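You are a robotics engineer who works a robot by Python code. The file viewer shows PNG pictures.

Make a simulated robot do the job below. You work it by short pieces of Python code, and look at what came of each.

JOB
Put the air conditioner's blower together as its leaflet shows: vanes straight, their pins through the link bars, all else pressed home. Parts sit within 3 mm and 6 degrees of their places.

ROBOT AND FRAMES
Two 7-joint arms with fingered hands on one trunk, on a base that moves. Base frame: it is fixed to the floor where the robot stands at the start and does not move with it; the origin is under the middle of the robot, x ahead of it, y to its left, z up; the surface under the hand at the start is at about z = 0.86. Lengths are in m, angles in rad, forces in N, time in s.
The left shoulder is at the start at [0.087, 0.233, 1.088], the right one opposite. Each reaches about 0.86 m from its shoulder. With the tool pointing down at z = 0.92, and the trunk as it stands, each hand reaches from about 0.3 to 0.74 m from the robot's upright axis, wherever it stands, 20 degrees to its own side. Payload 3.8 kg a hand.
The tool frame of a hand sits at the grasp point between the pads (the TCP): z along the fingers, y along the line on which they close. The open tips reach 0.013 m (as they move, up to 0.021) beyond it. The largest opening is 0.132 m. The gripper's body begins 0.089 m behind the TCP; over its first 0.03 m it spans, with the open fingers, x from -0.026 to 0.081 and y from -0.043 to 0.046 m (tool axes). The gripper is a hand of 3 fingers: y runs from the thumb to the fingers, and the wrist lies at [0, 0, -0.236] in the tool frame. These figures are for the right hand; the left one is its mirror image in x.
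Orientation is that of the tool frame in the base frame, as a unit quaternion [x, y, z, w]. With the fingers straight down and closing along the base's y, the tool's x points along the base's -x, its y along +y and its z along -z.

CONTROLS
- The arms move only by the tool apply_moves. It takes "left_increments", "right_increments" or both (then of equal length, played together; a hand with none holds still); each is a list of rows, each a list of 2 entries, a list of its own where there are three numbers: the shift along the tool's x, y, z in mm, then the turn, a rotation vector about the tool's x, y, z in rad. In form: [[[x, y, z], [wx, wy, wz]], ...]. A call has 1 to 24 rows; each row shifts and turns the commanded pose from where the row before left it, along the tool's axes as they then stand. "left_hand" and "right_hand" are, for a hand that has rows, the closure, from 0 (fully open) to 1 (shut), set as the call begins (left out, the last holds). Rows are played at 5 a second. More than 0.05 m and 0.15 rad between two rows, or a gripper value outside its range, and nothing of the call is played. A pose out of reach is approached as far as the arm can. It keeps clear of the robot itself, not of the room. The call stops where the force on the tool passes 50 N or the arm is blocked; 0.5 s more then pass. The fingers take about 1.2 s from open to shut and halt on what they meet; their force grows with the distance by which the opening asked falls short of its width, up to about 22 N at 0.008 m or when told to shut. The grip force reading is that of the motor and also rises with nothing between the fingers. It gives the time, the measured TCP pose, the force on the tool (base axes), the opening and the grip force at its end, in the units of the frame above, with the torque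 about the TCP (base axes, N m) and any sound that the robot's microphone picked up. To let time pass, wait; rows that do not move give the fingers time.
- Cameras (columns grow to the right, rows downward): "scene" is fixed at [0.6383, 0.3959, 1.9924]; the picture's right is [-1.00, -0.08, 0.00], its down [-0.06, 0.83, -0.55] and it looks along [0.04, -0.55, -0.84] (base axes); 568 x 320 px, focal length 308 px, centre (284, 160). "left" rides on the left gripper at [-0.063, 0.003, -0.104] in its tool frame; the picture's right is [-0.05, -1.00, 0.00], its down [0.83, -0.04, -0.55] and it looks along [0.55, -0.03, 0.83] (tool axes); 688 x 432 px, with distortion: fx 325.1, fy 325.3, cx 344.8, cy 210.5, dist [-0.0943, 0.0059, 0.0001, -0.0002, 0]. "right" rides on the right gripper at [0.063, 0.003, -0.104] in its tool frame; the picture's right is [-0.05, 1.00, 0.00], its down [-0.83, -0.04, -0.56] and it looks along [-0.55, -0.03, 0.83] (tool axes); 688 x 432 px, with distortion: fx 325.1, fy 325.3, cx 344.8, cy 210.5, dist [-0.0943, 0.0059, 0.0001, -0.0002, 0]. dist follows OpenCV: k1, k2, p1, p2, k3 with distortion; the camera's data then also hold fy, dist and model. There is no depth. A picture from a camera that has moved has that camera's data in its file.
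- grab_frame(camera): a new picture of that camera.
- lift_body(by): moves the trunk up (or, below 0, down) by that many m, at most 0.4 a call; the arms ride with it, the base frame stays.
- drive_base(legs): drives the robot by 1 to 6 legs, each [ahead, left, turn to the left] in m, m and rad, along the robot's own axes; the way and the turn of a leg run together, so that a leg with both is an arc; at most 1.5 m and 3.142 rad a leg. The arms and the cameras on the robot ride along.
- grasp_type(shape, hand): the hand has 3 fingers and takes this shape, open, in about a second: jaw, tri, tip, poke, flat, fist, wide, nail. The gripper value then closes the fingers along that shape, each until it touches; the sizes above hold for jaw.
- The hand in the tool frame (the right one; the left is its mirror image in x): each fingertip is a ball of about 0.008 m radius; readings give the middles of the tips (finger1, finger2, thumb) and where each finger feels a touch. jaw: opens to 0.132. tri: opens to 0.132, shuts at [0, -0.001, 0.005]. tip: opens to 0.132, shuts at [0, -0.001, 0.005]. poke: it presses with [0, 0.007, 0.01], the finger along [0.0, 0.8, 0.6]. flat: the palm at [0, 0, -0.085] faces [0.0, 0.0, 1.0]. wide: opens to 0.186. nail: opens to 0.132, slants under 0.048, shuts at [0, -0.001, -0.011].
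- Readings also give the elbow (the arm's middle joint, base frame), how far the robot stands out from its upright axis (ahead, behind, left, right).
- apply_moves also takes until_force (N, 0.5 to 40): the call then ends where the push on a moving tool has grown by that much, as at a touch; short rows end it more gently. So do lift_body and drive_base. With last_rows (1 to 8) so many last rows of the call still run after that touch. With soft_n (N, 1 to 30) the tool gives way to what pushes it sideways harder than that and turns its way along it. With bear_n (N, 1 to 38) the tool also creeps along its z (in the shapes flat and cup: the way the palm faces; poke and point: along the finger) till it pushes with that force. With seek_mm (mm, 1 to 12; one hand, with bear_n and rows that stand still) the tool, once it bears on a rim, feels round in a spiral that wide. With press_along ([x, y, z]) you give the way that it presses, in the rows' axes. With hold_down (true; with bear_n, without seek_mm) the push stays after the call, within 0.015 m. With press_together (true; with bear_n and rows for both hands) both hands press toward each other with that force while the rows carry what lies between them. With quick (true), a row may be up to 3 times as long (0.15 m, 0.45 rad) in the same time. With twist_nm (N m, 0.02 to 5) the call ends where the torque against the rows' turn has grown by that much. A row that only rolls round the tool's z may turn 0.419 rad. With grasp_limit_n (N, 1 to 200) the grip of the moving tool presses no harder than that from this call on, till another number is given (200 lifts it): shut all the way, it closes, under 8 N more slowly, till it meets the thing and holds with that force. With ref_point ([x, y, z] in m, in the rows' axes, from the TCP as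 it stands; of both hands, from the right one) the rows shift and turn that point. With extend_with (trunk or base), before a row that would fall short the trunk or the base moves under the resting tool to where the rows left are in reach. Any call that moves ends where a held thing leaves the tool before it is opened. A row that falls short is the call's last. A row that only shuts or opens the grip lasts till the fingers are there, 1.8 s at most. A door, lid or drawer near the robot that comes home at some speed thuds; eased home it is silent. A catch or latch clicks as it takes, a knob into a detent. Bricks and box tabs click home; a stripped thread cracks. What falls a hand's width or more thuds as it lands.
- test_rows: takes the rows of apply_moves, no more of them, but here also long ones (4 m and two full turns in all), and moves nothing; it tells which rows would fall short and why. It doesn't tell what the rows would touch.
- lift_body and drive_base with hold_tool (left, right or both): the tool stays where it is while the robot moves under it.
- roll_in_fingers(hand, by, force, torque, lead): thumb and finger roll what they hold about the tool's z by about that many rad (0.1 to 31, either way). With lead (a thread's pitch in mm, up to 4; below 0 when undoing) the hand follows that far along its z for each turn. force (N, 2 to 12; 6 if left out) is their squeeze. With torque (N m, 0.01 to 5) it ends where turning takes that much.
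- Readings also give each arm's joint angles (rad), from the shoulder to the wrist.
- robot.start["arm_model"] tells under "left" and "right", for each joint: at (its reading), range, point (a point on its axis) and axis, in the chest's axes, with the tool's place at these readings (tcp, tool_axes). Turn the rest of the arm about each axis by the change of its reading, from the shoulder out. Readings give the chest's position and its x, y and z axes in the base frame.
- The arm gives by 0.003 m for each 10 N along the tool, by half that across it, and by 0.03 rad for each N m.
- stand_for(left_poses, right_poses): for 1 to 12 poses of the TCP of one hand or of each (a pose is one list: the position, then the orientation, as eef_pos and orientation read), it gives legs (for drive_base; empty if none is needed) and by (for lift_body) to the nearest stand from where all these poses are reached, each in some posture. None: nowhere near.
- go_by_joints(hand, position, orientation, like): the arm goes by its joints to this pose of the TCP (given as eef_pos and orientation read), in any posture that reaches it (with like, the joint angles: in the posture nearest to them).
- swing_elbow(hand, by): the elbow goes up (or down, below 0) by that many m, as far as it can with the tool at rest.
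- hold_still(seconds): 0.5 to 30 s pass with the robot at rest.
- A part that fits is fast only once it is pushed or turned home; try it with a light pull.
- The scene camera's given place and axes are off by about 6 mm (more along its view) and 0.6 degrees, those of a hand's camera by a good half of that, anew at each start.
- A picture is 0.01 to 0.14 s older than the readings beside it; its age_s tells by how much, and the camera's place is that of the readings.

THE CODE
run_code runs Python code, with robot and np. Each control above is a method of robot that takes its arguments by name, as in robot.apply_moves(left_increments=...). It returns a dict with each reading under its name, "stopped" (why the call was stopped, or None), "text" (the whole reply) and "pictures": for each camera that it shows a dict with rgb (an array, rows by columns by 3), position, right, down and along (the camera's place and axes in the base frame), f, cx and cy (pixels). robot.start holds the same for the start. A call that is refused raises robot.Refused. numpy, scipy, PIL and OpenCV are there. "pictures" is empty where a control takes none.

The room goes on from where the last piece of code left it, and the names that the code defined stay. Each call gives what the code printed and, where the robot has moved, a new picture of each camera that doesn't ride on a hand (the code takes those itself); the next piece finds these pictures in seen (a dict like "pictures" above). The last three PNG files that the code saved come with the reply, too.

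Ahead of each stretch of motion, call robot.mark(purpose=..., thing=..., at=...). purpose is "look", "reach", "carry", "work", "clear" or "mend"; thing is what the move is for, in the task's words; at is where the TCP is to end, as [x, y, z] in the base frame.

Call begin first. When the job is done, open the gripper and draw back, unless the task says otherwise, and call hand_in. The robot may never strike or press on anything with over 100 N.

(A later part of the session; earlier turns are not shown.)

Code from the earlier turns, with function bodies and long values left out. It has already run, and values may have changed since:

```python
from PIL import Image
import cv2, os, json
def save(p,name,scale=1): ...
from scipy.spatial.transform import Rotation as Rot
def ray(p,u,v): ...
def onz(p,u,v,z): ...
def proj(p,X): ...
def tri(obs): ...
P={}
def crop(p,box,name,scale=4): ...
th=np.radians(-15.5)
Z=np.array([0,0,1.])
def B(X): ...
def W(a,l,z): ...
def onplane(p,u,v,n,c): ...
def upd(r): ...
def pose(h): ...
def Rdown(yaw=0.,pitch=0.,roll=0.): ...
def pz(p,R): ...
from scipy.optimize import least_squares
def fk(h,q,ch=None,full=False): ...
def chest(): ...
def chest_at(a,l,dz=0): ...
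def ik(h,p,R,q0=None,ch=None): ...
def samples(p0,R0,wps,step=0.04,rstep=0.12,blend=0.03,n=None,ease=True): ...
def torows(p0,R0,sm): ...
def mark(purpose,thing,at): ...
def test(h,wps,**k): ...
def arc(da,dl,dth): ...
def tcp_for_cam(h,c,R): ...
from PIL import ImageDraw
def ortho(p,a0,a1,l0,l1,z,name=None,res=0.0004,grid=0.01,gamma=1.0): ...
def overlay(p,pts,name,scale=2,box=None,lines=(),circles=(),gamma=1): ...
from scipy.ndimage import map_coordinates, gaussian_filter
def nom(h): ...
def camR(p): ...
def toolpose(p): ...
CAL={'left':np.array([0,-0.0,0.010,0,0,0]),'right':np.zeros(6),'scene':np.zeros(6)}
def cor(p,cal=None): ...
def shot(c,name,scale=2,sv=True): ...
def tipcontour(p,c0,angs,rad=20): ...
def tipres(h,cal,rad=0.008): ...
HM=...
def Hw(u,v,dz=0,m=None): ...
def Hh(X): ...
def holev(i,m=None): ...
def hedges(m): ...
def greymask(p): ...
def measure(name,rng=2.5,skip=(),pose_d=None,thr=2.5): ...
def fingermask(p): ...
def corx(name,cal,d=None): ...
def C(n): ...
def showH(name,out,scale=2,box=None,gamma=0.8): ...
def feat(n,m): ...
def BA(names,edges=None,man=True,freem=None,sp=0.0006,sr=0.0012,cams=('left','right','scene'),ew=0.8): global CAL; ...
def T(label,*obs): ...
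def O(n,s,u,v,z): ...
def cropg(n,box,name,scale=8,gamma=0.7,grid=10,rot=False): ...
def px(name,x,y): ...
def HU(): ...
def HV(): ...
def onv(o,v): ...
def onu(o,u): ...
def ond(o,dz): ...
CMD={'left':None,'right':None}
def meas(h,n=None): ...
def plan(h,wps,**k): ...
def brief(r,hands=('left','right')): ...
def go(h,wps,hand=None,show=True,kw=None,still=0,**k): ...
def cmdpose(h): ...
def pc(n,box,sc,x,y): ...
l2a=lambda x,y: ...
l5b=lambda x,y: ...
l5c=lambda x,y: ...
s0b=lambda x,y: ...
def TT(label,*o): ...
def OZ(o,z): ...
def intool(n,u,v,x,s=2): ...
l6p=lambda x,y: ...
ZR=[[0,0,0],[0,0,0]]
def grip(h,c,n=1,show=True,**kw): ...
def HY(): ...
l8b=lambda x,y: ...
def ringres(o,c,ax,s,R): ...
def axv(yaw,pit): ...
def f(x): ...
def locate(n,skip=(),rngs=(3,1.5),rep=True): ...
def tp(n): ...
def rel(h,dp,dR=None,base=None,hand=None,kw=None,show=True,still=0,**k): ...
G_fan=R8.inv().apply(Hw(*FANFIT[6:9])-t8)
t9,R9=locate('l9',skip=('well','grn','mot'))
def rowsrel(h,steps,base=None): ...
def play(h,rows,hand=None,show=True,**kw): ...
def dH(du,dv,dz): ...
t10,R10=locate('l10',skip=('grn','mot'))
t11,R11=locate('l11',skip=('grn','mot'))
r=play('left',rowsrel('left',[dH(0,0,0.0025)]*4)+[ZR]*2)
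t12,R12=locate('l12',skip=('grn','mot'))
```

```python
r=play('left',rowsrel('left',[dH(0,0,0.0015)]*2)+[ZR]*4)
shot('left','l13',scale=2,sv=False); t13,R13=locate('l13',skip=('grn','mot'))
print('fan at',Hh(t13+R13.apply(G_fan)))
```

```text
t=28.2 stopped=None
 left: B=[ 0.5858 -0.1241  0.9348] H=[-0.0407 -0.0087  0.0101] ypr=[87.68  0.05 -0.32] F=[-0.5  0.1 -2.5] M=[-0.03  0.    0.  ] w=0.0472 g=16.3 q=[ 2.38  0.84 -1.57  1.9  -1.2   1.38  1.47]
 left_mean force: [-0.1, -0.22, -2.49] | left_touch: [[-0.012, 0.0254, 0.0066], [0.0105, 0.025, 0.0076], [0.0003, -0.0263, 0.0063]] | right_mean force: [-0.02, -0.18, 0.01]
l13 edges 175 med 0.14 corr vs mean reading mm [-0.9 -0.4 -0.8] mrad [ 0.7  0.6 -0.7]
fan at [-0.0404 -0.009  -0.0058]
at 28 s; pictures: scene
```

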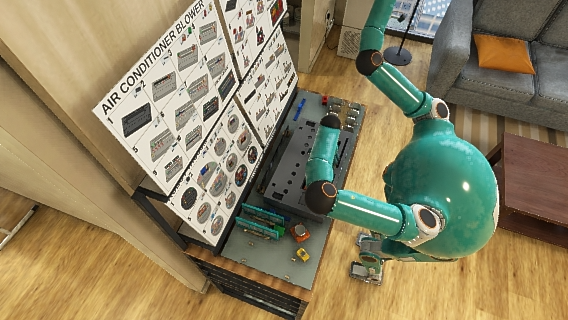

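```python
mark('mend','fan wheel',Hw(HM['ax_u'],-0.0099,0.008))
grip('left',0.58); r=grip('left',1.0,grasp_limit_n=16)
r=play('left',rowsrel('left',[dH(0,-0.0005,-0.0015)]+[dH(0,0,-0.0015)]*7)+[ZR]*2,until_force=22)
print(r['left_fingertips'])
shot('left','l14',scale=2); t14,R14=locate('l14',skip=('grn','mot')); print(Hh(t14))
```

```text
t=29.5 stopped=None
 left: B=[ 0.5861 -0.1241  0.9351] H=[-0.0403 -0.0087  0.0104] ypr=[87.77  0.07 -0.48] F=[ 0.5 -0.1  0.4] M=[ 0.01 -0.03 -0.01] w=0.0536 g=0.1 q=[ 2.39  0.84 -1.57  1.9  -1.2   1.38  1.46]
 left_mean force: [0.51, 0.04, -0.36] | left_touch: [[-0.011, 0.0403, 0.0088], [0.0119, 0.0409, 0.0089], [-0.0002, -0.0441, 0.0085]] | right_mean force: [0.12, 0.01, 0.09]
  tips [[-0.0127, 0.0343, 0.0052], [0.0128, 0.0338, 0.0046], [0.0008, -0.0366, 0.0035]]
t=30.2 stopped=None
 left: B=[ 0.5859 -0.124   0.9349] H=[-0.0406 -0.0086  0.0102] ypr=[87.68  0.05 -0.32] F=[0.1 0.9 0.6] M=[-0.    0.01  0.  ] w=0.0457 g=5.4 q=[ 2.38  0.84 -1.57  1.9  -1.2   1.38  1.47]
 left_mean force: [0.67, -0.16, 0.74] | left_touch: [[-0.0116, 0.0239, 0.0078], [0.011, 0.0239, 0.0075], [0.0003, -0.0253, 0.0078]] | right_mean force: [0.03, -0.12, -0.18]
  tips [[-0.0122, 0.0299, 0.0054], [0.0123, 0.03, 0.005], [-0.001, -0.0321, 0.0049]]
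t=32.6 stopped=stopped in row 9 (left hand): the force on the tool changed by as much as was asked; the commanded pose now lies on the row's line, as far along as the tool got
 left: B=[ 0.5862 -0.1248  0.9349] H=[-0.0402 -0.0094  0.0102] ypr=[87.84 -0.13 -0.76] F=[0.5 0.1 3.1] M=[0.03 0.01 0.03] w=0.0441 g=15.7 q=[ 2.38  0.83 -1.57  1.9  -1.21  1.37  1.47]
 left_touch: [[-0.0122, 0.0243, 0.0069], [0.0109, 0.0238, 0.0066], [0.0, -0.0243, 0.0052]] | stopped in row 9 (left hand): the force on the tool changed by as much as was asked; the commanded pose now lies on the row's line, as far along as the tool got
[[-0.0117, 0.0291, 0.0052], [0.0121, 0.0287, 0.0053], [0.0002, -0.0299, 0.0027]]
l14 edges 212 med 0.17 corr vs mean reading mm [-0.6 -0.7 -1.4] mrad [-0.4  0.7 -0.7]
[-0.0407 -0.0108  0.0084]
at 33 s; pictures: scene, l14.png
```

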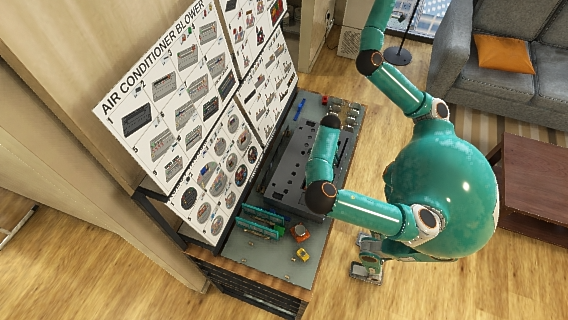

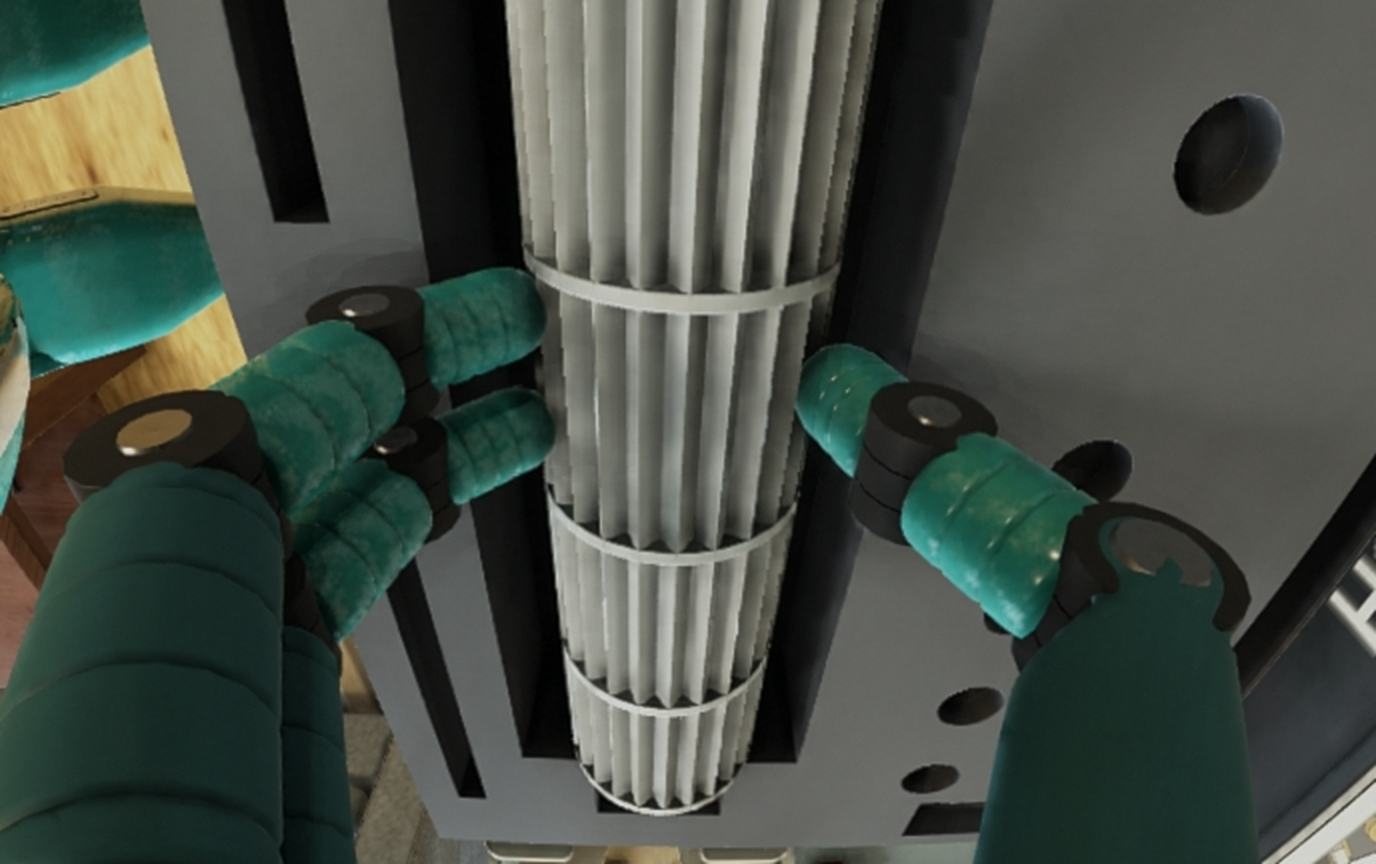

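```python
print([k for k in r.keys()])
mark('work','fan wheel',Hw(HM['ax_u'],-0.0099,0.012))
r=play('left',rowsrel('left',[dH(0,0,0.001)]*4)+[ZR]*4)
print(r['left_fingertips'])
shot('left','l15',scale=2); t15,R15=locate('l15',skip=('grn','mot')); print(Hh(t15))
```

```text
['stopped', 'text', 'clock', 'left_eef_pos', 'left_orientation', 'left_ft_force', 'left_moment', 'left_width', 'left_grip_force', 'left_shape', 'left_fingertips', 'left_touch', 'left_joint angles', 'left_elbow', 'right_eef_pos', 'right_orientation', 'right_ft_force', 'right_moment', 'right_width', 'right_grip_force', 'right_shape', 'right_fingertips', 'right_joint angles', 'right_elbow', "left joints allow a turn about the tool's z of", 'trunk travel left (down, up)', 'robot x, y, heading', 'stands out', 'chest position', 'chest axes', 'stopped in row 9 (left hand)', 'pictures']
t=34.4 stopped=None
 left: B=[ 0.5872 -0.1268  0.9362] H=[-0.0391 -0.0113  0.0115] ypr=[87.93 -0.13 -0.76] F=[-0.5  0.3 -2.2] M=[ 0.   -0.01  0.01] w=0.0434 g=15.9 q=[ 2.38  0.83 -1.56  1.9  -1.21  1.38  1.47]
 left_mean force: [0.45, -0.08, -2.22] | left_touch: [[-0.0116, 0.0246, 0.0065], [0.0123, 0.0236, 0.0069], [0.0003, -0.0236, 0.0064]] | right_mean force: [-0.17, -0.2, 0.01]
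[[-0.0117, 0.0291, 0.0052], [0.0121, 0.0287, 0.0053], [0.0002, -0.0299, 0.0027]]
l15 edges 203 med 0.18 corr vs mean reading mm [-0.6 -0.5 -1.2] mrad [-0.6  0.8 -1.2]
[-0.0406 -0.0117  0.0103]
at 34 s; pictures: scene, l15.png
```

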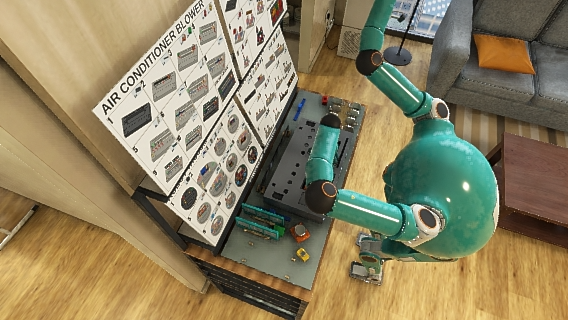

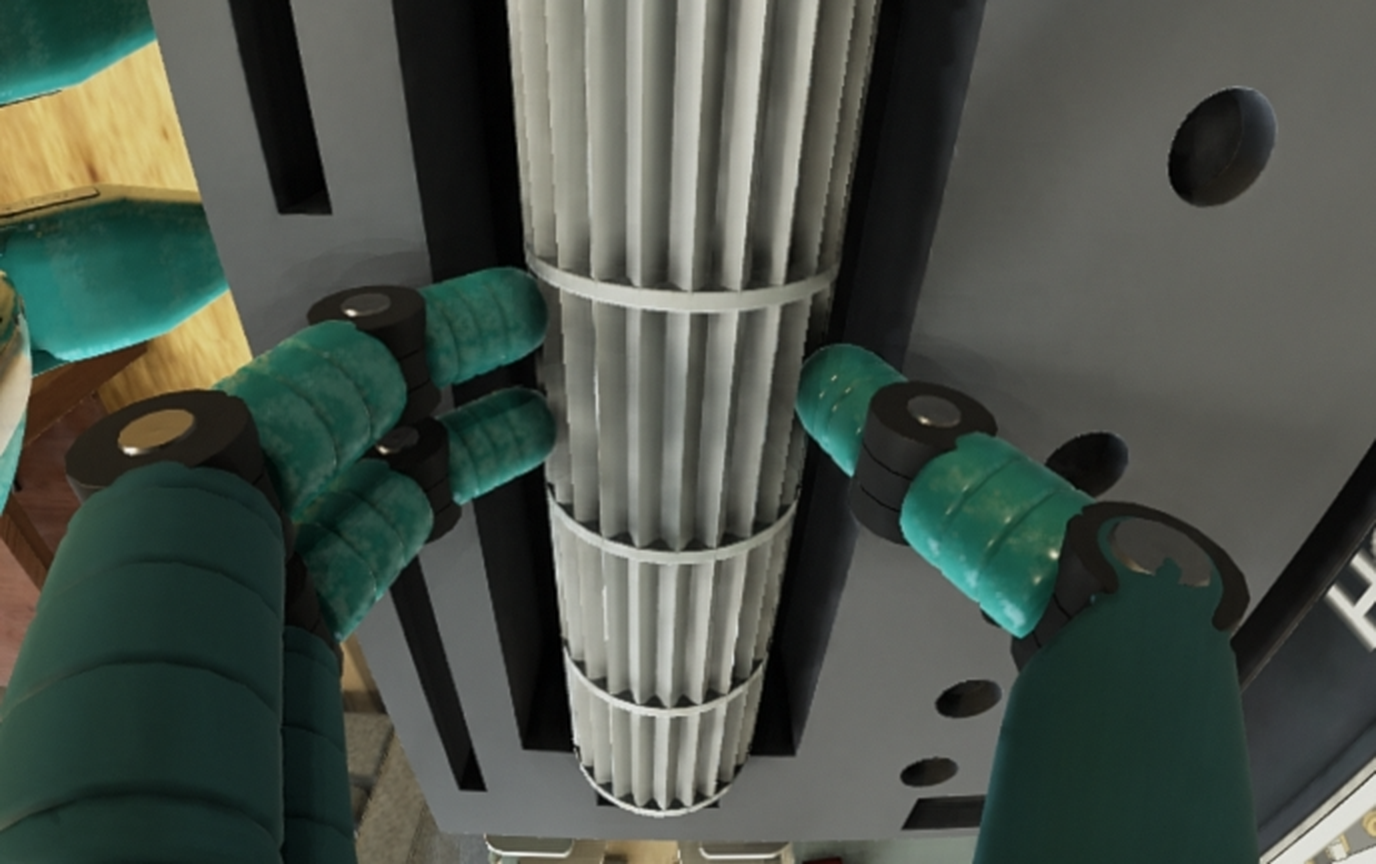

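```python
def boxsegs(c,R,hd,cam,top_only=False):
    segs=[]; M=R.as_matrix(); cl=M.T@(cam-c)
    for ax in range(3):
        o=[i for i in range(3) if i!=ax]
        for s1 in (-1,1):
            for s2 in (-1,1):
                v1=s1*cl[o[0]]>hd[o[0]]; v2=s2*cl[o[1]]>hd[o[1]]
                if not(v1 or v2): continue
                p=np.zeros(3); p[o[0]]=s1*hd[o[0]]; p[o[1]]=s2*hd[o[1]]; q=p.copy(); p[ax]=-hd[ax]; q[ax]=hd[ax]
                segs.append((p,q))
    return segs
def pts_box(cen,hd,camloc,sp=0.002,skip=None):
    out=[]
    for p,q in boxsegs(np.array(cen,float),Rot.identity(),hd,camloc):
        if skip and skip(p,q): continue
        Ln=np.linalg.norm(q-p); n=max(2,int(Ln/sp))
        for t in np.linspace(0.12,0.88,n): out.append(np.r_[cen+p+(q-p)*t,(q-p)/Ln])
    return out
def pts_circle(cen,r,n=24,a0=0,a1=2*np.pi):
    return [np.r_[np.array(cen)+r*np.array([np.cos(t),np.sin(t),0]),-np.sin(t),np.cos(t),0] for t in np.linspace(a0,a1,n,endpoint=False)]
def pts_seg(p,q,sp=0.002,m=0.1):
    p,q=np.array(p,float),np.array(q,float); Ln=np.linalg.norm(q-p)
    return [np.r_[p+(q-p)*t,(q-p)/Ln] for t in np.linspace(m,1-m,max(2,int(Ln/sp)))]
def findedges(n,X,Tn,rng,thr=2.0,mask=None):
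    q=C(n); p=P[n]
    if 'sm' not in p: p['sm']=gaussian_filter(255*(p['rgb']/255.)**0.75,(0.6,0.6,0))
    uv=proj(q,X); t2=proj(q,X+Tn*1e-3)-uv; t2/=np.linalg.norm(t2,axis=1)[:,None]+1e-9; n2=np.c_[-t2[:,1],t2[:,0]]
    ss=np.arange(-rng,rng+.01,0.125); Hh_,Ww=p['sm'].shape[:2]
    gx=uv[:,0,None]+ss*n2[:,0,None]; gy=uv[:,1,None]+ss*n2[:,1,None]
    pr=np.stack([sum(map_coordinates(p['sm'][...,c],[gy+w*t2[:,1,None],gx+w*t2[:,0,None]],order=1) for w in (-1,0,1))/3 for c in range(3)],-1)
    d=np.linalg.norm(gaussian_filter(np.gradient(pr,0.125,axis=1),(0,3,0),mode='nearest'),axis=2)/1.7
    j=np.argmax(d*np.exp(-0.5*(ss/(1.2*rng))**2),1); ok=(d[np.arange(len(j)),j]>thr)&(j>2)&(j<len(ss)-3)&(uv[:,0]>4)&(uv[:,0]<Ww-5)&(uv[:,1]>4)&(uv[:,1]<Hh_-5)&((X-q['position'])@q['along']>0.02)
    if mask is not None:
        k=np.clip(np.round(uv).astype(int),0,[Ww-1,Hh_-1]); ok&=~mask[k[:,1],k[:,0]]
    return ok,uv+ss[j][:,None]*n2,n2
def handmask(n):
    p=P[n]
    if p['cam']=='scene' or 'tips' not in p: return None
    t,R=toolpose(p); q=cor(p); m=np.zeros(p['rgb'].shape[:2],np.uint8)
    for k,tip in enumerate(p['tips']):
        s=np.sign(tip[1]) if abs(tip[1])>1e-4 else (1 if k<2 else -1); y=abs(tip[1])
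        j1=np.array([tip[0],s*np.interp(y,[0.008,0.031,0.046,0.074],[0.026,0.0435,0.0534,0.067] if k<2 else [0.02,0.04,0.0495,0.071]),-0.016])
        j2=np.array([tip[0],s*np.interp(y,[0.008,0.046,0.074],[0.040,0.055,0.056]),-0.05])
        for a,b,r0_,r1_ in ((tip,j1,0.0088,0.0115),(j1,j2,0.012,0.0145),(j2,np.array([tip[0],s*0.036,-0.085]),0.0145,0.0145)):
            for w in np.linspace(0,1,10):
                X=t+R.apply(a+(b-a)*w); dist=(X-q['position'])@q['along']
                if dist<0.02: continue
                Xc=X-q['position']; u=np.array([q['cx']+q['f']*(Xc@q['right'])/dist,q['cy']+q['f']*(Xc@q['down'])/dist]); rr=np.linalg.norm((u-[q['cx'],q['cy']])/q['f'])
                if rr<1.5: u=proj(q,X)[0]
                else: continue
                cv2.circle(m,(int(u[0]),int(u[1])),int((r0_+(r1_-r0_)*w)/dist*q['f']*1.05)+1,1,-1)
    return m>0
def fitpart(ns,model,c0,R0_,free=(0,1,2,5),sig=(0.003,0.003,0.002,0.03,0.03,0.06),rngs=(6,3,1.5),out=None,dims=None,dsig=0.001,scale=None,thr=2.0,gamma=0.75):
    """model(camloc,dims)->points+tangents in the part's frame; pose refined on the pictures' edges"""
    free=list(free); sig=np.array(sig); dims=np.array(dims if dims is not None else [],float); x=np.zeros(len(free)+len(dims)); nf=len(free)
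    def un(x):
        d=np.zeros(6); d[free]=x[:nf]; return c0+R0_.apply(d[:3]),R0_*Rot.from_rotvec(d[3:]),dims+x[nf:]
    masks={n:handmask(n) for n in ns}; cams={n:C(n) for n in ns}
    for rg in rngs:
        c,R,dm=un(x); E_={}
        for n in ns:
            cl=R.inv().apply(cams[n]['position']-c); M=np.array(model(cl,dm)); ok,uv,n2=findedges(n,c+R.apply(M[:,:3]),R.apply(M[:,3:]),rg,thr,masks[n])
            J=np.stack([(np.array(model(cl,dm+1e-6*e))[:,:3]-M[:,:3])/1e-6 if len(model(cl,dm+1e-6*e))==len(M) else 0*M[:,:3] for e in np.eye(len(dm))],-1) if len(dm) else np.zeros((len(M),3,0))
            E_[n]=(M[ok,:3],uv[ok],n2[ok],J[ok],dm.copy())
        k=max(0.4,rg/4)
        def f(x,raw=False):
            c,R,dm=un(x); d=np.concatenate([((proj(cams[n],c+R.apply(e[0]+e[3]@(dm-e[4])))-e[1])*e[2]).sum(1) for n,e in E_.items() if len(e[0])])
            if raw: return d
            return np.r_[np.sign(d)*k*np.sqrt(np.log1p((d/k)**2))/0.7,x[:nf]/sig[free],x[nf:]/dsig]
        x=least_squares(f,x,x_scale=1e-3).x
    c,R,dm=un(x); d=f(x,True)
    print(f'fit: {len(d)} pts, med {np.median(np.abs(d)):.2f}px, inl {np.mean(np.abs(d)<0.7):.2f}; shift mm/mrad',np.round(x[:nf]*1000,1),'dims',np.round(dm*1000,1))
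    if out:
        ims=[]
        for n in ns:
            M=np.array(model(R.inv().apply(cams[n]['position']-c),dm)); uv=proj(cams[n],c+R.apply(M[:,:3])); hh,ww=P[n]['rgb'].shape[:2]
            box=[int(max(0,uv[:,0].min()-25)),int(max(0,uv[:,1].min()-25)),int(min(ww,uv[:,0].max()+25)),int(min(hh,uv[:,1].max()+25))]
            sc=scale or min(800/(box[3]-box[1]),(1500/len(ns))/(box[2]-box[0]),8)
            im=Image.fromarray((255*(P[n]['rgb']/255.)**gamma).astype(np.uint8)).crop(box); im=im.resize((int(im.width*sc),int(im.height*sc)),Image.BICUBIC); dr=ImageDraw.Draw(im)
            for u in uv:
                xx,yy=(u[0]+.5-box[0])*sc,(u[1]+.5-box[1])*sc; dr.ellipse([xx-1.2,yy-1.2,xx+1.2,yy+1.2],fill=(255,0,255))
            ims.append(im)
        I=Image.new('RGB',(sum(i.width for i in ims),max(i.height for i in ims))); xx=0
        for i in ims: I.paste(i,(xx,0)); xx+=i.width
        I.save(out)
    return c,R,dm
def Rz(deg): return Rot.from_euler('z',th+np.radians(deg))
def yawof(R): v=B(R.apply([1,0,0])); return np.degrees(np.arctan2(v[1],v[0]))
def tiltof(R): return np.degrees(B(np.cross(Z,R.apply([0,0,1])))[:2])
def seen_past_cyl(X,cl,cen,r,z1):
    # is X hidden by an upright cylinder?
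    t=np.linspace(0,1,60)[1:,None]; Q=X+(cl-X)*t*0.3
    return not np.any((np.linalg.norm(Q[:,:2]-cen,axis=1)<r+0.0012)&(Q[:,2]<z1+0.001))
# parts' frames: origin at the middle of the underside, x along the long side
def m_motor(cl,d):
    hx,hy,h,r,H=d; ps=pts_box(np.array([0,0,h/2]),[hx,hy,h/2],cl,sp=0.0021)
    return [p for p in ps if seen_past_cyl(p[:3],cl,np.zeros(2),0.020,0.042)]+pts_circle([0,0,H],r,40)
ZT=0.871
cM,RM,dM=fitpart(['l2','l5'],m_motor,W(0.583,0.1634,ZT),Rz(-39.2),dims=[0.028,0.025,0.020,0.020,0.042],rngs=(2.5,1.5),out='a.png')
print(B(cM),yawof(RM))
play('left',rowsrel('left',[dH(0,0.001,-0.0025)]),show=False)
mark('clear','fan wheel',Hw(HM['ax_u'],-0.0099,0.06))
grip('left',0.59,show=False)
Rg=Rdown(yawof(RM)+90); t0_,R0_=meas('left')
mark('reach','motor (orange)',cM+[0,0,0.02])
r=go('left',[(t0_+[0,0,0.05],R0_),(W(0.583,0.06,1.0),Rdown(70)),(cM+[0,0,0.09],Rg)],hand=0.55)
shot('left','l16',scale=2);
```

```text
fit: 343 pts, med 0.25px, inl 0.93; shift mm/mrad [-0.6 -0.4  0.5 17. ] dims [28.2 24.6 19.7 20.9 41.1]
[0.5823 0.1635 0.8715] -38.22392770500255
t=39.4 stopped=None
 left: B=[0.5861 0.1677 0.9587] H=[-0.0512  0.2829  0.034 ] ypr=[51.75 -0.44  0.14] F=[ 0.8 -0.1  0.2] M=[ 0.01 -0.02  0.03] w=0.0585 g=0.0 q=[ 2.18  1.69 -1.46  2.09 -1.22  1.58  0.21]
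   meas-cmd mm [ 3.8  4.3 -2.8] deg [-0.25  0.38 -0.02]
at 39 s; pictures: scene, a.png, l16.png
```

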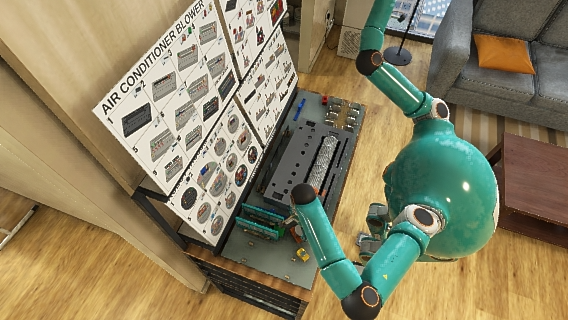

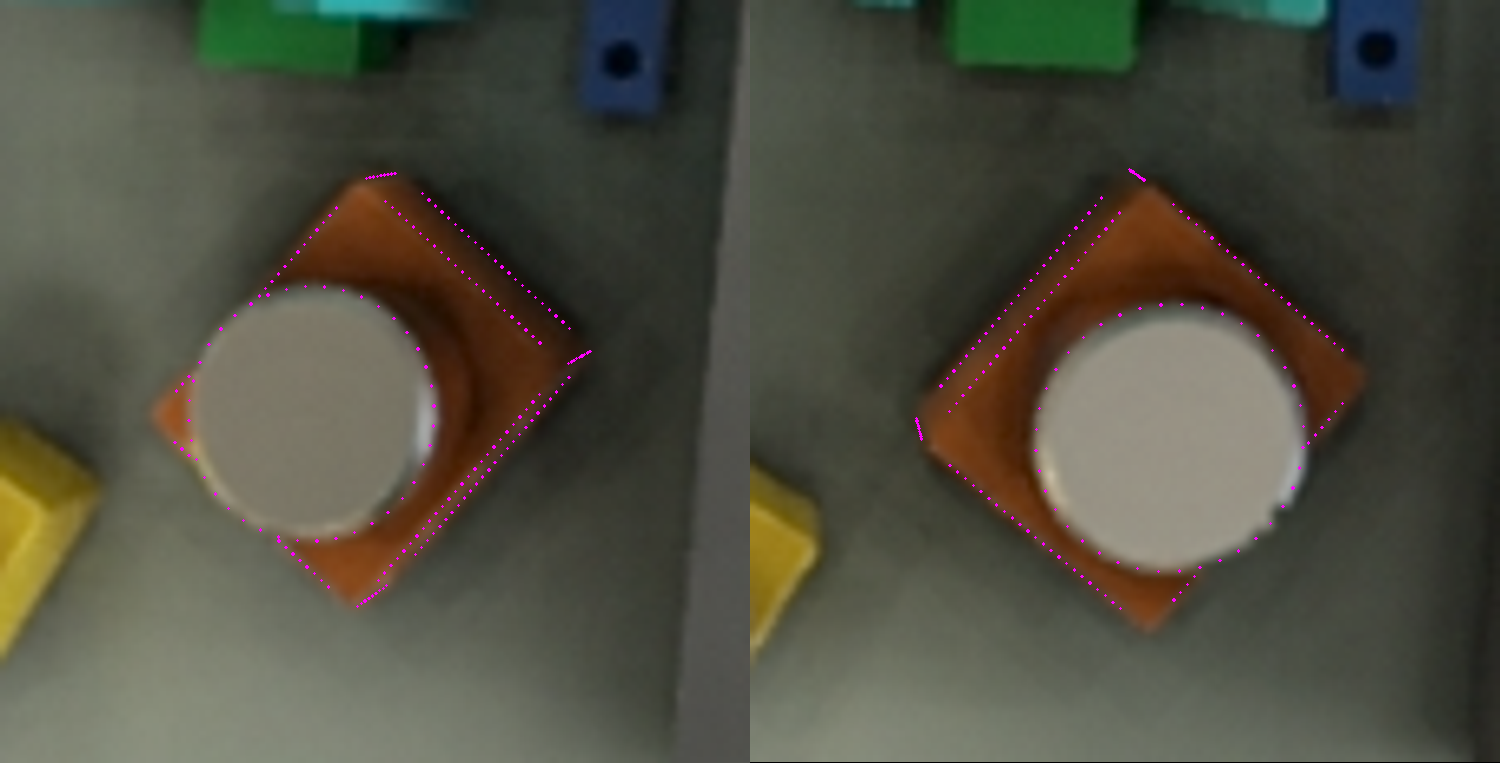

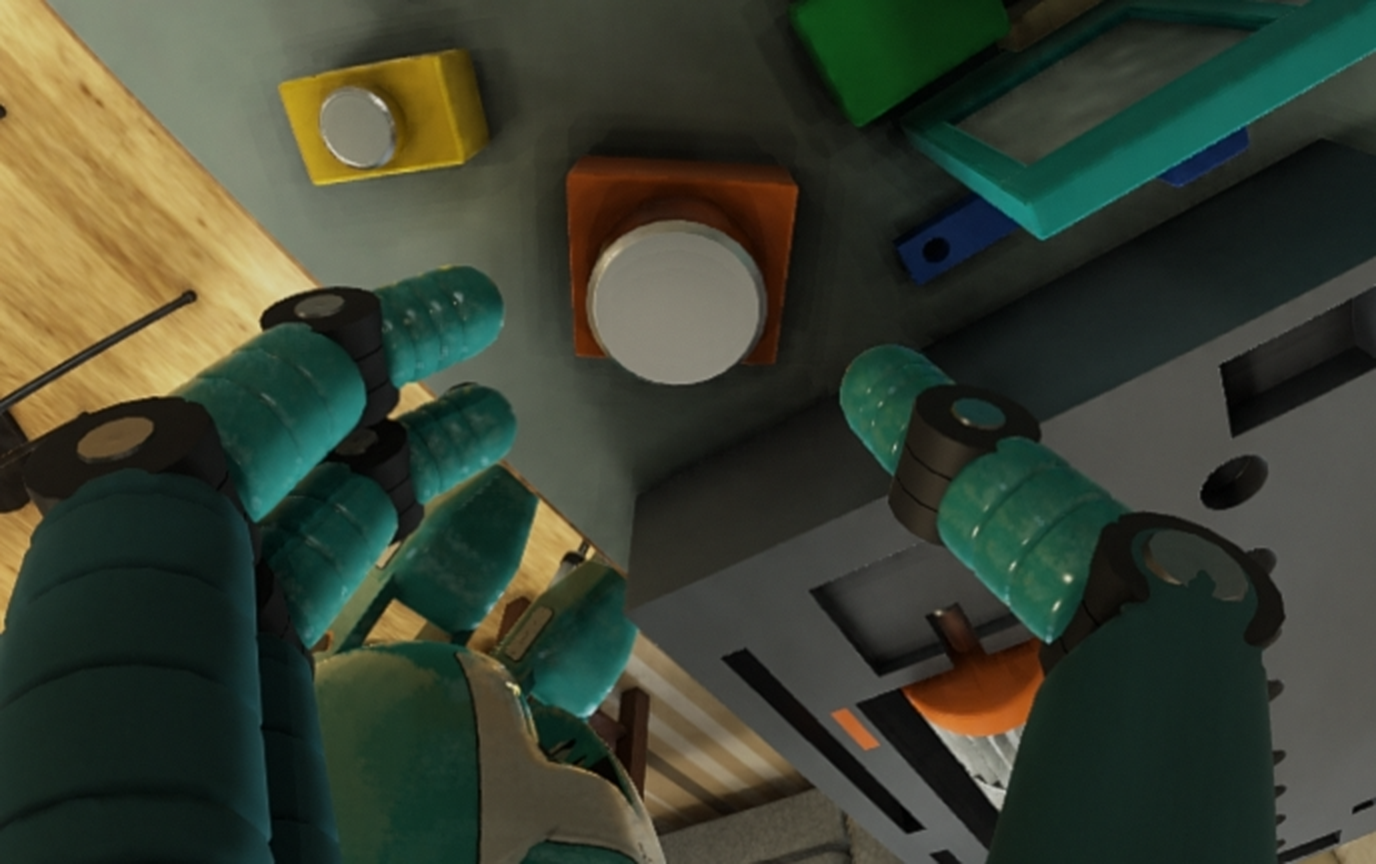

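```python
# a running estimate of the commanded pose (rows add up; readings pull it in slowly)
PC={h:list(meas(h))+[1] for h in ('left','right')}
LOG=[]
def play(h,rows,hand=None,show=True,**kw):
    a={h+'_increments':rows}
    if hand is not None: a[h+'_hand']=float(hand)
    r=upd(robot.apply_moves(**a,**kw)); p,R,n=PC[h]; k=len(rows)
    if r['stopped']:
        import re; m=re.search(r'row (\d+)',r['stopped']); k=int(m.group(1)) if m else k
    for row in rows[:k]: p=p+R.apply(np.array(row[0])/1000); R=R*Rot.from_rotvec(row[1])
    pm,Rm=pose(h); F=np.linalg.norm(r[h+'_ft_force'])
    CMD[h]=(p,R)
    if show: brief(r,(h,))
    if r['stopped'] or 'bear_n' in kw or 'soft_n' in kw: p=pm
    elif F<1.8 and sum(np.linalg.norm(x[0]) for x in rows)>25:
        n+=1; g=max(1/n,0.2); p=p+max(g,0.35)*(pm-p); R=Rot.from_rotvec(g*(Rm*R.inv()).as_rotvec())*R
    PC[h]=[p,R,n]; LOG.append((h,r['clock'],r['stopped'],r['text']))
    return r
def go(h,wps,hand=None,show=True,kw=None,still=0,base=None,**k):
    """long move: from the estimated commanded pose; with base (a measured pose) a relative correction"""
    p0,R0=base or PC[h][:2]; sm=samples(p0,R0,wps,**k)
    if base:
        pc_,Rc=PC[h][:2]; sm=[(pc_+(p-p0),(R*R0.inv())*Rc) for p,R in sm]; p0,R0=pc_,Rc
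    rows=torows(p0,R0,sm)+[ZR]*still
    while rows:
        r=play(h,rows[:24],hand,show and len(rows)<=24,**(kw or {})); rows=rows[24:]
        if r['stopped']:
            if rows: brief(r,(h,))
            break
    return r
def test(h,wps,**k):
    p0,R0=PC[h][:2]; rows=torows(p0,R0,samples(p0,R0,wps,**k)); r=robot.test_rows(**{h+'_increments':rows[:24]}); print(len(rows),'rows:',r['text'].split('\n')[0] if 'every row' in r['text'] else r['text']); return 'every row' in r['text']
def rowsrel(h,steps,base=None):
    R0=PC[h][1]; return [[list(map(float,R0.inv().apply(s)*1000)),[0,0,0]] for s in steps]
def grip(h,c,n=1,show=True,**kw):
    r=play(h,[ZR]*n,c,show,**kw)
    if show: print('  tips',r[h+'_fingertips'])
    return r
t16,R16=locate('l16',skip=('well','out'))
cM,RM,dM=fitpart(['l5','l16'],m_motor,cM,RM,dims=[0.028,0.025,0.020,0.021,0.041],rngs=(3,1.5),out='a.png')
print(B(cM),yawof(RM))
Rg=Rdown(yawof(RM)+90)
go('left',[(cM+[0,0,0.06],Rg),(cM+[0,0,0.0205],Rg)],hand=0.48,base=(t16,R16),step=0.022,blend=0.01)
shot('left','l17',scale=2); t17,R17=tp('l17'); print(R17.inv().apply(cM-t17))
```

```text
l16 edges 155 med 0.09 corr vs mean reading mm [ 0.1  0.1 -0.4] mrad [ 0.8  0.4 -0.6]
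fit: 325 pts, med 0.22px, inl 0.89; shift mm/mrad [-0.2 -0.5 -1.9  5. ] dims [28.1 24.6 21.9 21.  41.5]
[0.5819 0.1632 0.8696] -37.939889108644806
t=40.7 stopped=None
 left: B=[0.5825 0.1586 0.8924] H=[-0.0545  0.2737 -0.0323] ypr=[51.86  0.51 -0.29] F=[0.1 0.4 0. ] M=[ 0.01 -0.02 -0.01] w=0.0674 g=0.1 q=[ 2.08  1.67 -1.55  2.18 -1.36  1.41  0.27]
   meas-cmd mm [ 0.7 -4.5  1.9] deg [ 0.27 -0.52 -0.23]
[-0.0034  0.0027  0.0225]
at 41 s; pictures: scene, a.png, l17.png
```

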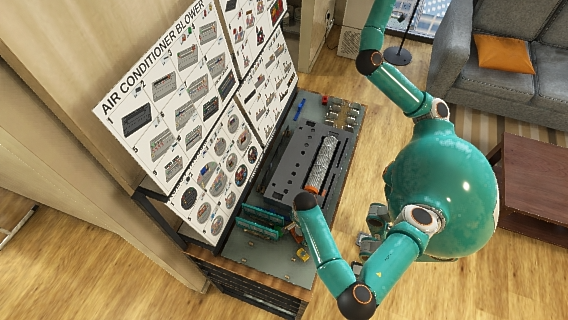

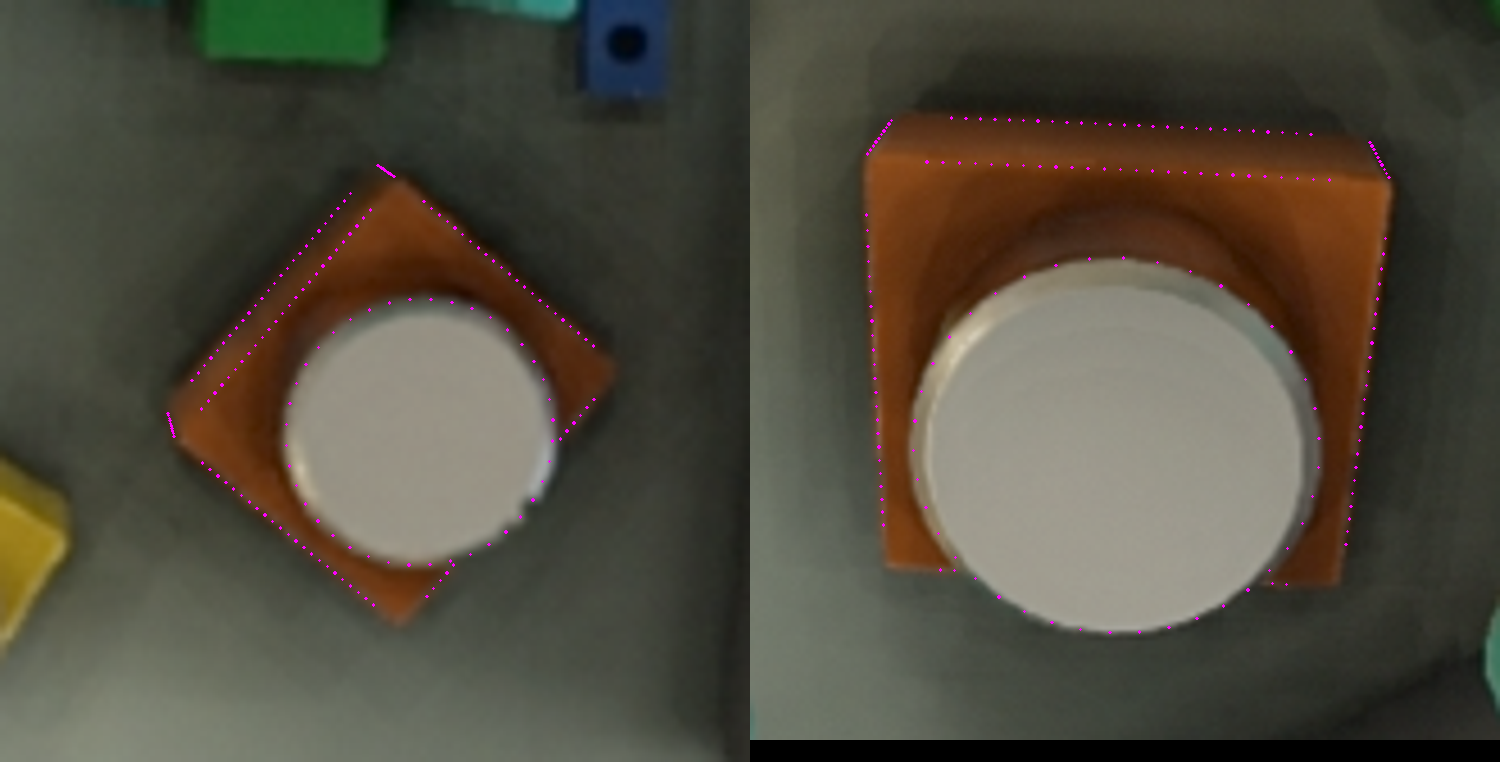

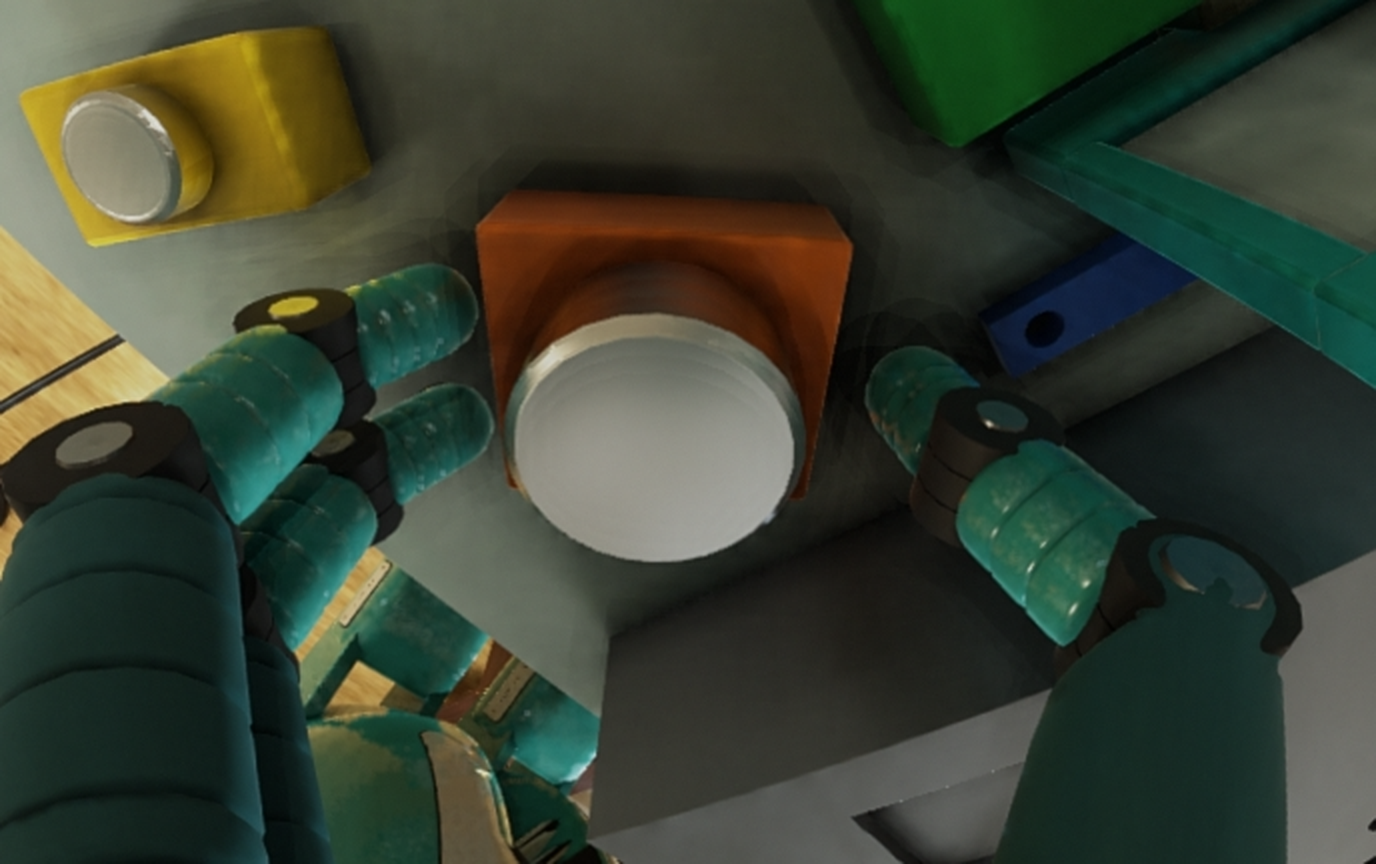

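```python
r=play('left',[[[-2,2,1.2],[0,0,0]],ZR,ZR,ZR,ZR,ZR],1.0,grasp_limit_n=200); print(r['left_fingertips'])
shot('left','l18',sv=False); t18,R18=tp('l18')
DM=[0.028,0.025,0.022,0.021,0.0415]
c,R,dm=fitpart(['l18'],m_motor,cM,RM,dims=DM,dsig=0.0005,rngs=(8,4,1.5),out='a.png')
G=(R18.inv().apply(c-t18),R18.inv()*R); print(G[0],np.degrees((G[1]*(Rdown(90).inv()*Rz(0)).inv()).as_rotvec()))
def toolfor(c,R,G):
    Rt=R*G[1].inv(); return c-Rt.apply(G[0]),Rt
pt,Rt=toolfor(Hw(HM['ax_u'],HM['mot_v'],0.006),Rz(HY()),G)
mark('carry','motor (orange)',pt-[0,0,0.011])
if r['left_grip_force']>10:
    go('left',[(t18+[0,0,0.085],R18),(pt+[0,0,0.03],Rt),(pt,Rt)],step=0.025,rstep=0.1,blend=0.015,still=1)
    shot('left','l19',scale=2)
```

```text
t=42.3 stopped=None
 left: B=[0.5817 0.162  0.8902] H=[-0.0554  0.2771 -0.0345] ypr=[51.86  0.51 -0.29] F=[-0.5 -0.4 -0.5] M=[-0.01  0.02 -0.04] w=0.0505 g=21.5 q=[ 2.07  1.67 -1.55  2.18 -1.37  1.4   0.26]
   meas-cmd mm [-0.2 -1.6 -0. ] deg [ 0.13 -0.26 -0.12]
 left_mean force: [-0.41, 0.01, 0.0] | left_touch: [[-0.0116, 0.0274, 0.0047], [0.0119, 0.0283, 0.0049], [0.0005, -0.0287, 0.0044]] | right_mean force: [-0.08, 0.03, 0.15]
[[-0.0119, 0.0334, 0.0054], [0.012, 0.0339, 0.0044], [0.0006, -0.0341, 0.0041]]
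fit: 122 pts, med 0.19px, inl 0.93; shift mm/mrad [ 0.1 -0.3  2.5 -3.7] dims [27.5 25.  23.1 21.1 41.5]
[-0.0004 -0.0001  0.0174] [-0.1898  0.4123 -0.061 ]
t=45.3 stopped=None
 left: B=[0.5913 0.0462 0.9484] H=[-0.0415  0.1617  0.0237] ypr=[87.68  0.73  0.03] F=[ 0.2  0.8 -2.9] M=[ 0.02 -0.   -0.02] w=0.0504 g=22.1 q=[ 2.27  1.35 -1.52  2.11 -1.23  1.5   1.18]
   meas-cmd mm [-1.2 -1.   0.3] deg [ 0.33  0.21 -0.12]
 left_touch: [[-0.0114, 0.0283, 0.0055], [0.0117, 0.0281, 0.0055], [0.0006, -0.0281, 0.0043]]
at 45 s; pictures: scene, a.png, l19.png
```

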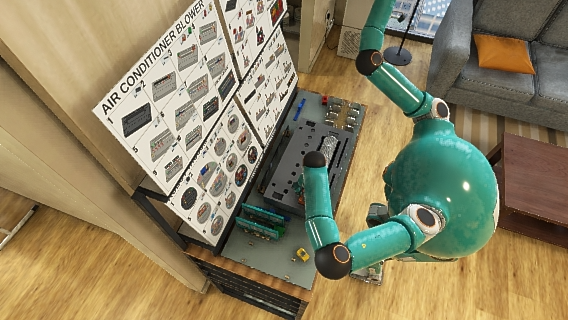

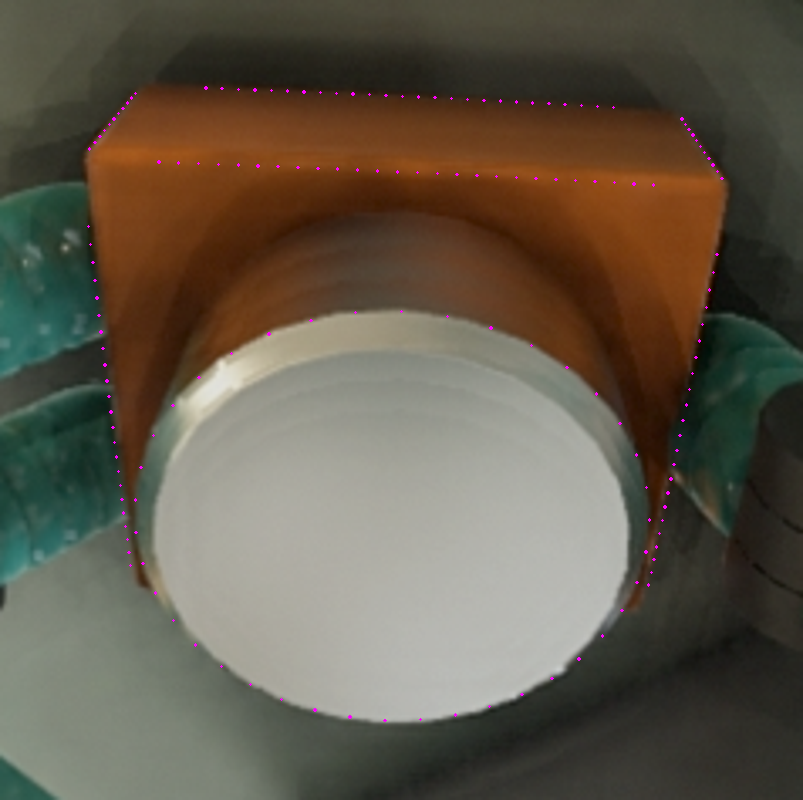

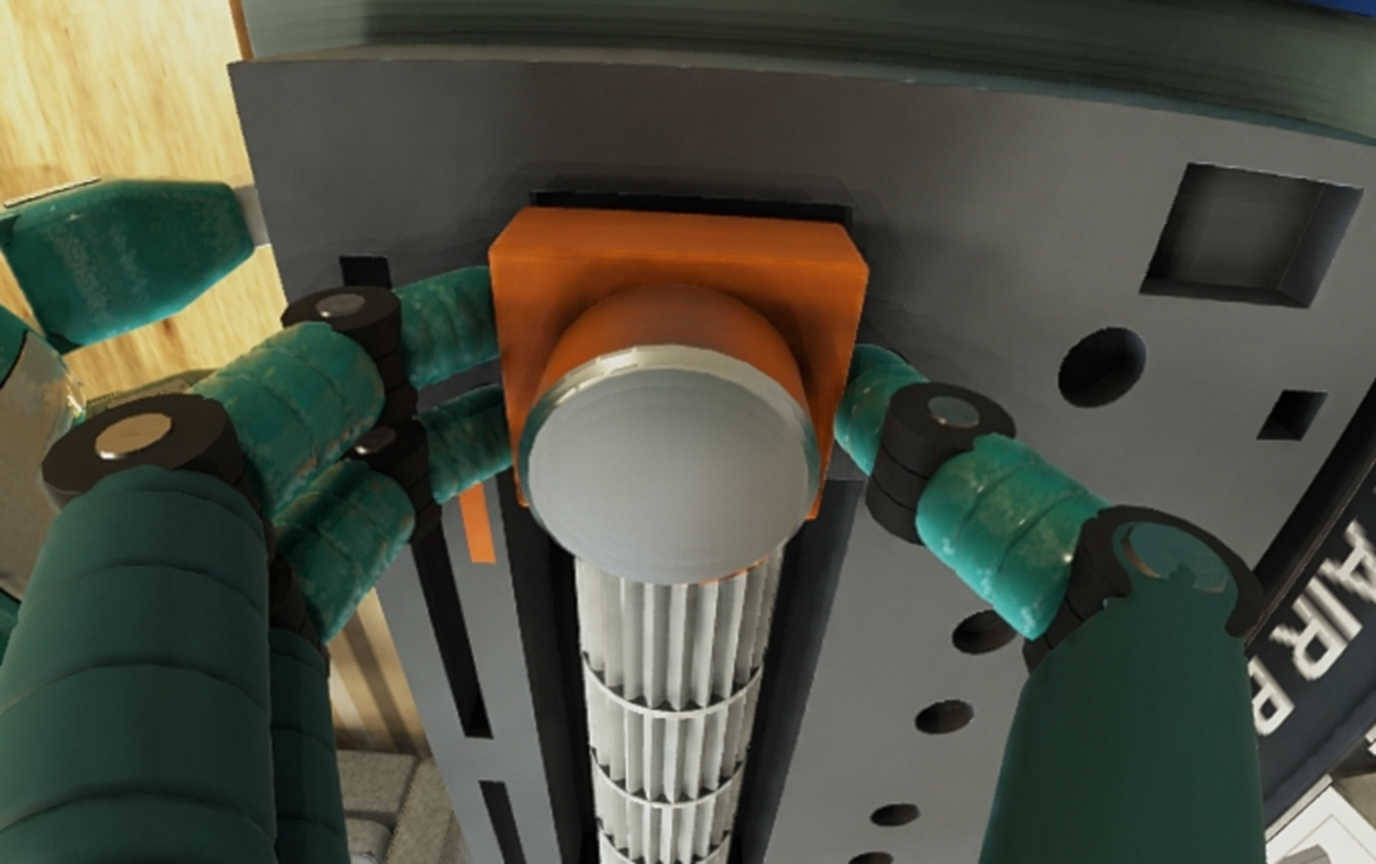

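```python
def fingermask(p):
    n=[k for k,v in P.items() if v is p][0]; m=handmask(n)
    im=gaussian_filter(p['rgb'].astype(float),(1,1,0)); teal=((im[...,1]-im[...,0])>0.3*im[...,1]+3).astype(np.uint8)
    t=cv2.dilate(cv2.morphologyEx(teal,cv2.MORPH_CLOSE,np.ones((45,45),np.uint8)),np.ones((13,13),np.uint8))>0
    return t if m is None else (cv2.dilate(m.astype(np.uint8),np.ones((7,7),np.uint8))>0)
SK={'l8':('well','grn','mot'),'l10':('grn','mot'),'l16':('well','out'),'l19':('well','grn'),'r0':('out',),'r1':('out',),'s0':('out',)}
locate('l19',skip=SK['l19'])
names=['l1','l2','l5','l8','l10','l16','l19','r0','r1','s0']
E={n:measure(n,1.5,skip=SK.get(n,())) for n in names}; BA(names,E,sp=0.0005,sr=0.001)
print({k:round(float(v),4) for k,v in HM.items()}); print(CAL)
ZT=HM['z']-0.054
t18,R18=tp('l18'); t19,R19=tp('l19')
c,R,dm=fitpart(['l18'],m_motor,np.r_[c[:2],ZT],R,free=(0,1,5),dims=DM,dsig=0.001,rngs=(3,1.5),out='a.png')
G=(R18.inv().apply(c-t18),R18.inv()*R); print(G[0])
c2,R2,_=fitpart(['l19'],m_motor,t19+R19.apply(G[0]),R19*G[1],free=(0,1,2,3,4,5),sig=(.001,.001,.0005,.01,.01,.01),dims=dm,dsig=0.00002,rngs=(3,1.5),out='b.png')
print('motor',Hh(c2),'target',HM['ax_u'],HM['mot_v'],'yaw',yawof(R2)-HY(),'tilt',tiltof(R2))
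```

```text
l19 edges 194 med 0.16 corr vs mean reading mm [-0.2  0.1 -1.2] mrad [0.3 1.  0.4]
l1 372 med|d| 0.12 pose corr mm/mrad [-0.2  0.4  0.3  0.7  0.4 -0.7]
l2 427 med|d| 0.12 pose corr mm/mrad [ 0.1 -0.3  0.1 -0.2 -0.2  0.6]
l5 205 med|d| 0.12 pose corr mm/mrad [-0.5  0.3 -0.   0.2  0.4 -1.1]
l8 139 med|d| 0.14 pose corr mm/mrad [ 0.5 -0.6  0.  -0.1 -0.4  0.4]
l10 148 med|d| 0.12 pose corr mm/mrad [-1.1 -0.3  0.1  0.  -0.2  0.5]
l16 123 med|d| 0.1 pose corr mm/mrad [ 0.8  0.1 -0.   0.3 -0.2 -0.3]
l19 194 med|d| 0.13 pose corr mm/mrad [ 0.3  0.2 -0.4  0.4  0.3  1.1]
r0 235 med|d| 0.1 pose corr mm/mrad [-0.2  0.3 -0.2  0.2  0.2  0.1]
r1 95 med|d| 0.11 pose corr mm/mrad [ 0.3 -0.1  0.1  0.  -0.3 -0.6]
s0 429 med|d| 0.12 pose corr mm/mrad [0. 0. 0. 0. 0. 0.]
{'a': 0.6268, 'l': -0.1168, 'yaw': -0.0364, 'z': 0.9251, 'hu': 0.1201, 'hv': 0.2101, 'hole_u': 0.0479, 'hole_v0': 0.033, 'hole_p': 0.0421, 'hole_r': 0.0094, 'blk_u': 0.0699, 'blk_v': 0.1892, 'blk_du': 0.0208, 'blk_dv': 0.0128, 'flp_u': 0.1021, 'flp_v': 0.1502, 'flp_d': 0.0067, 'ax_u': -0.0402, 'mot_v': 0.1631, 'mot_du': 0.0289, 'mot_dv': 0.0259, 'well_du': 0.042, 'well_v1': 0.1277, 'well_v0': -0.1476, 'grn_v': -0.1671, 'grn_du': 0.0208, 'grn_dv': 0.0159, 'slt_u': -0.1022, 'slt_v': 0.0951, 'slt_du': 0.0047, 'slt_dv': 0.0808}
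{'left': array([ 0.0031, -0.0002,  0.011 ,  0.0009, -0.0029, -0.0008]), 'right': array([ 0.0023, -0.0021,  0.0018,  0.0018,  0.0029,  0.0053]), 'scene': array([ 0.0007,  0.0015,  0.0097, -0.012 ,  0.0051, -0.0008])}
fit: 115 pts, med 0.14px, inl 0.91; shift mm/mrad [ 0.1 -0.5 -4. ] dims [27.9 25.3 20.7 21.3 41.9]
[ 0.0001 -0.0002  0.0184]
fit: 116 pts, med 0.20px, inl 0.85; shift mm/mrad [ 0.1  0.3 -0.  12.  -7.5  2.5] dims [27.9 25.3 20.7 21.3 41.9]
motor [-0.042   0.1616  0.0031] target -0.040164174147337466 0.16305216201274034 yaw -0.3201359624316007 tilt [ 0.9362 -0.2354]
at 45 s; pictures: a.png, b.png
```

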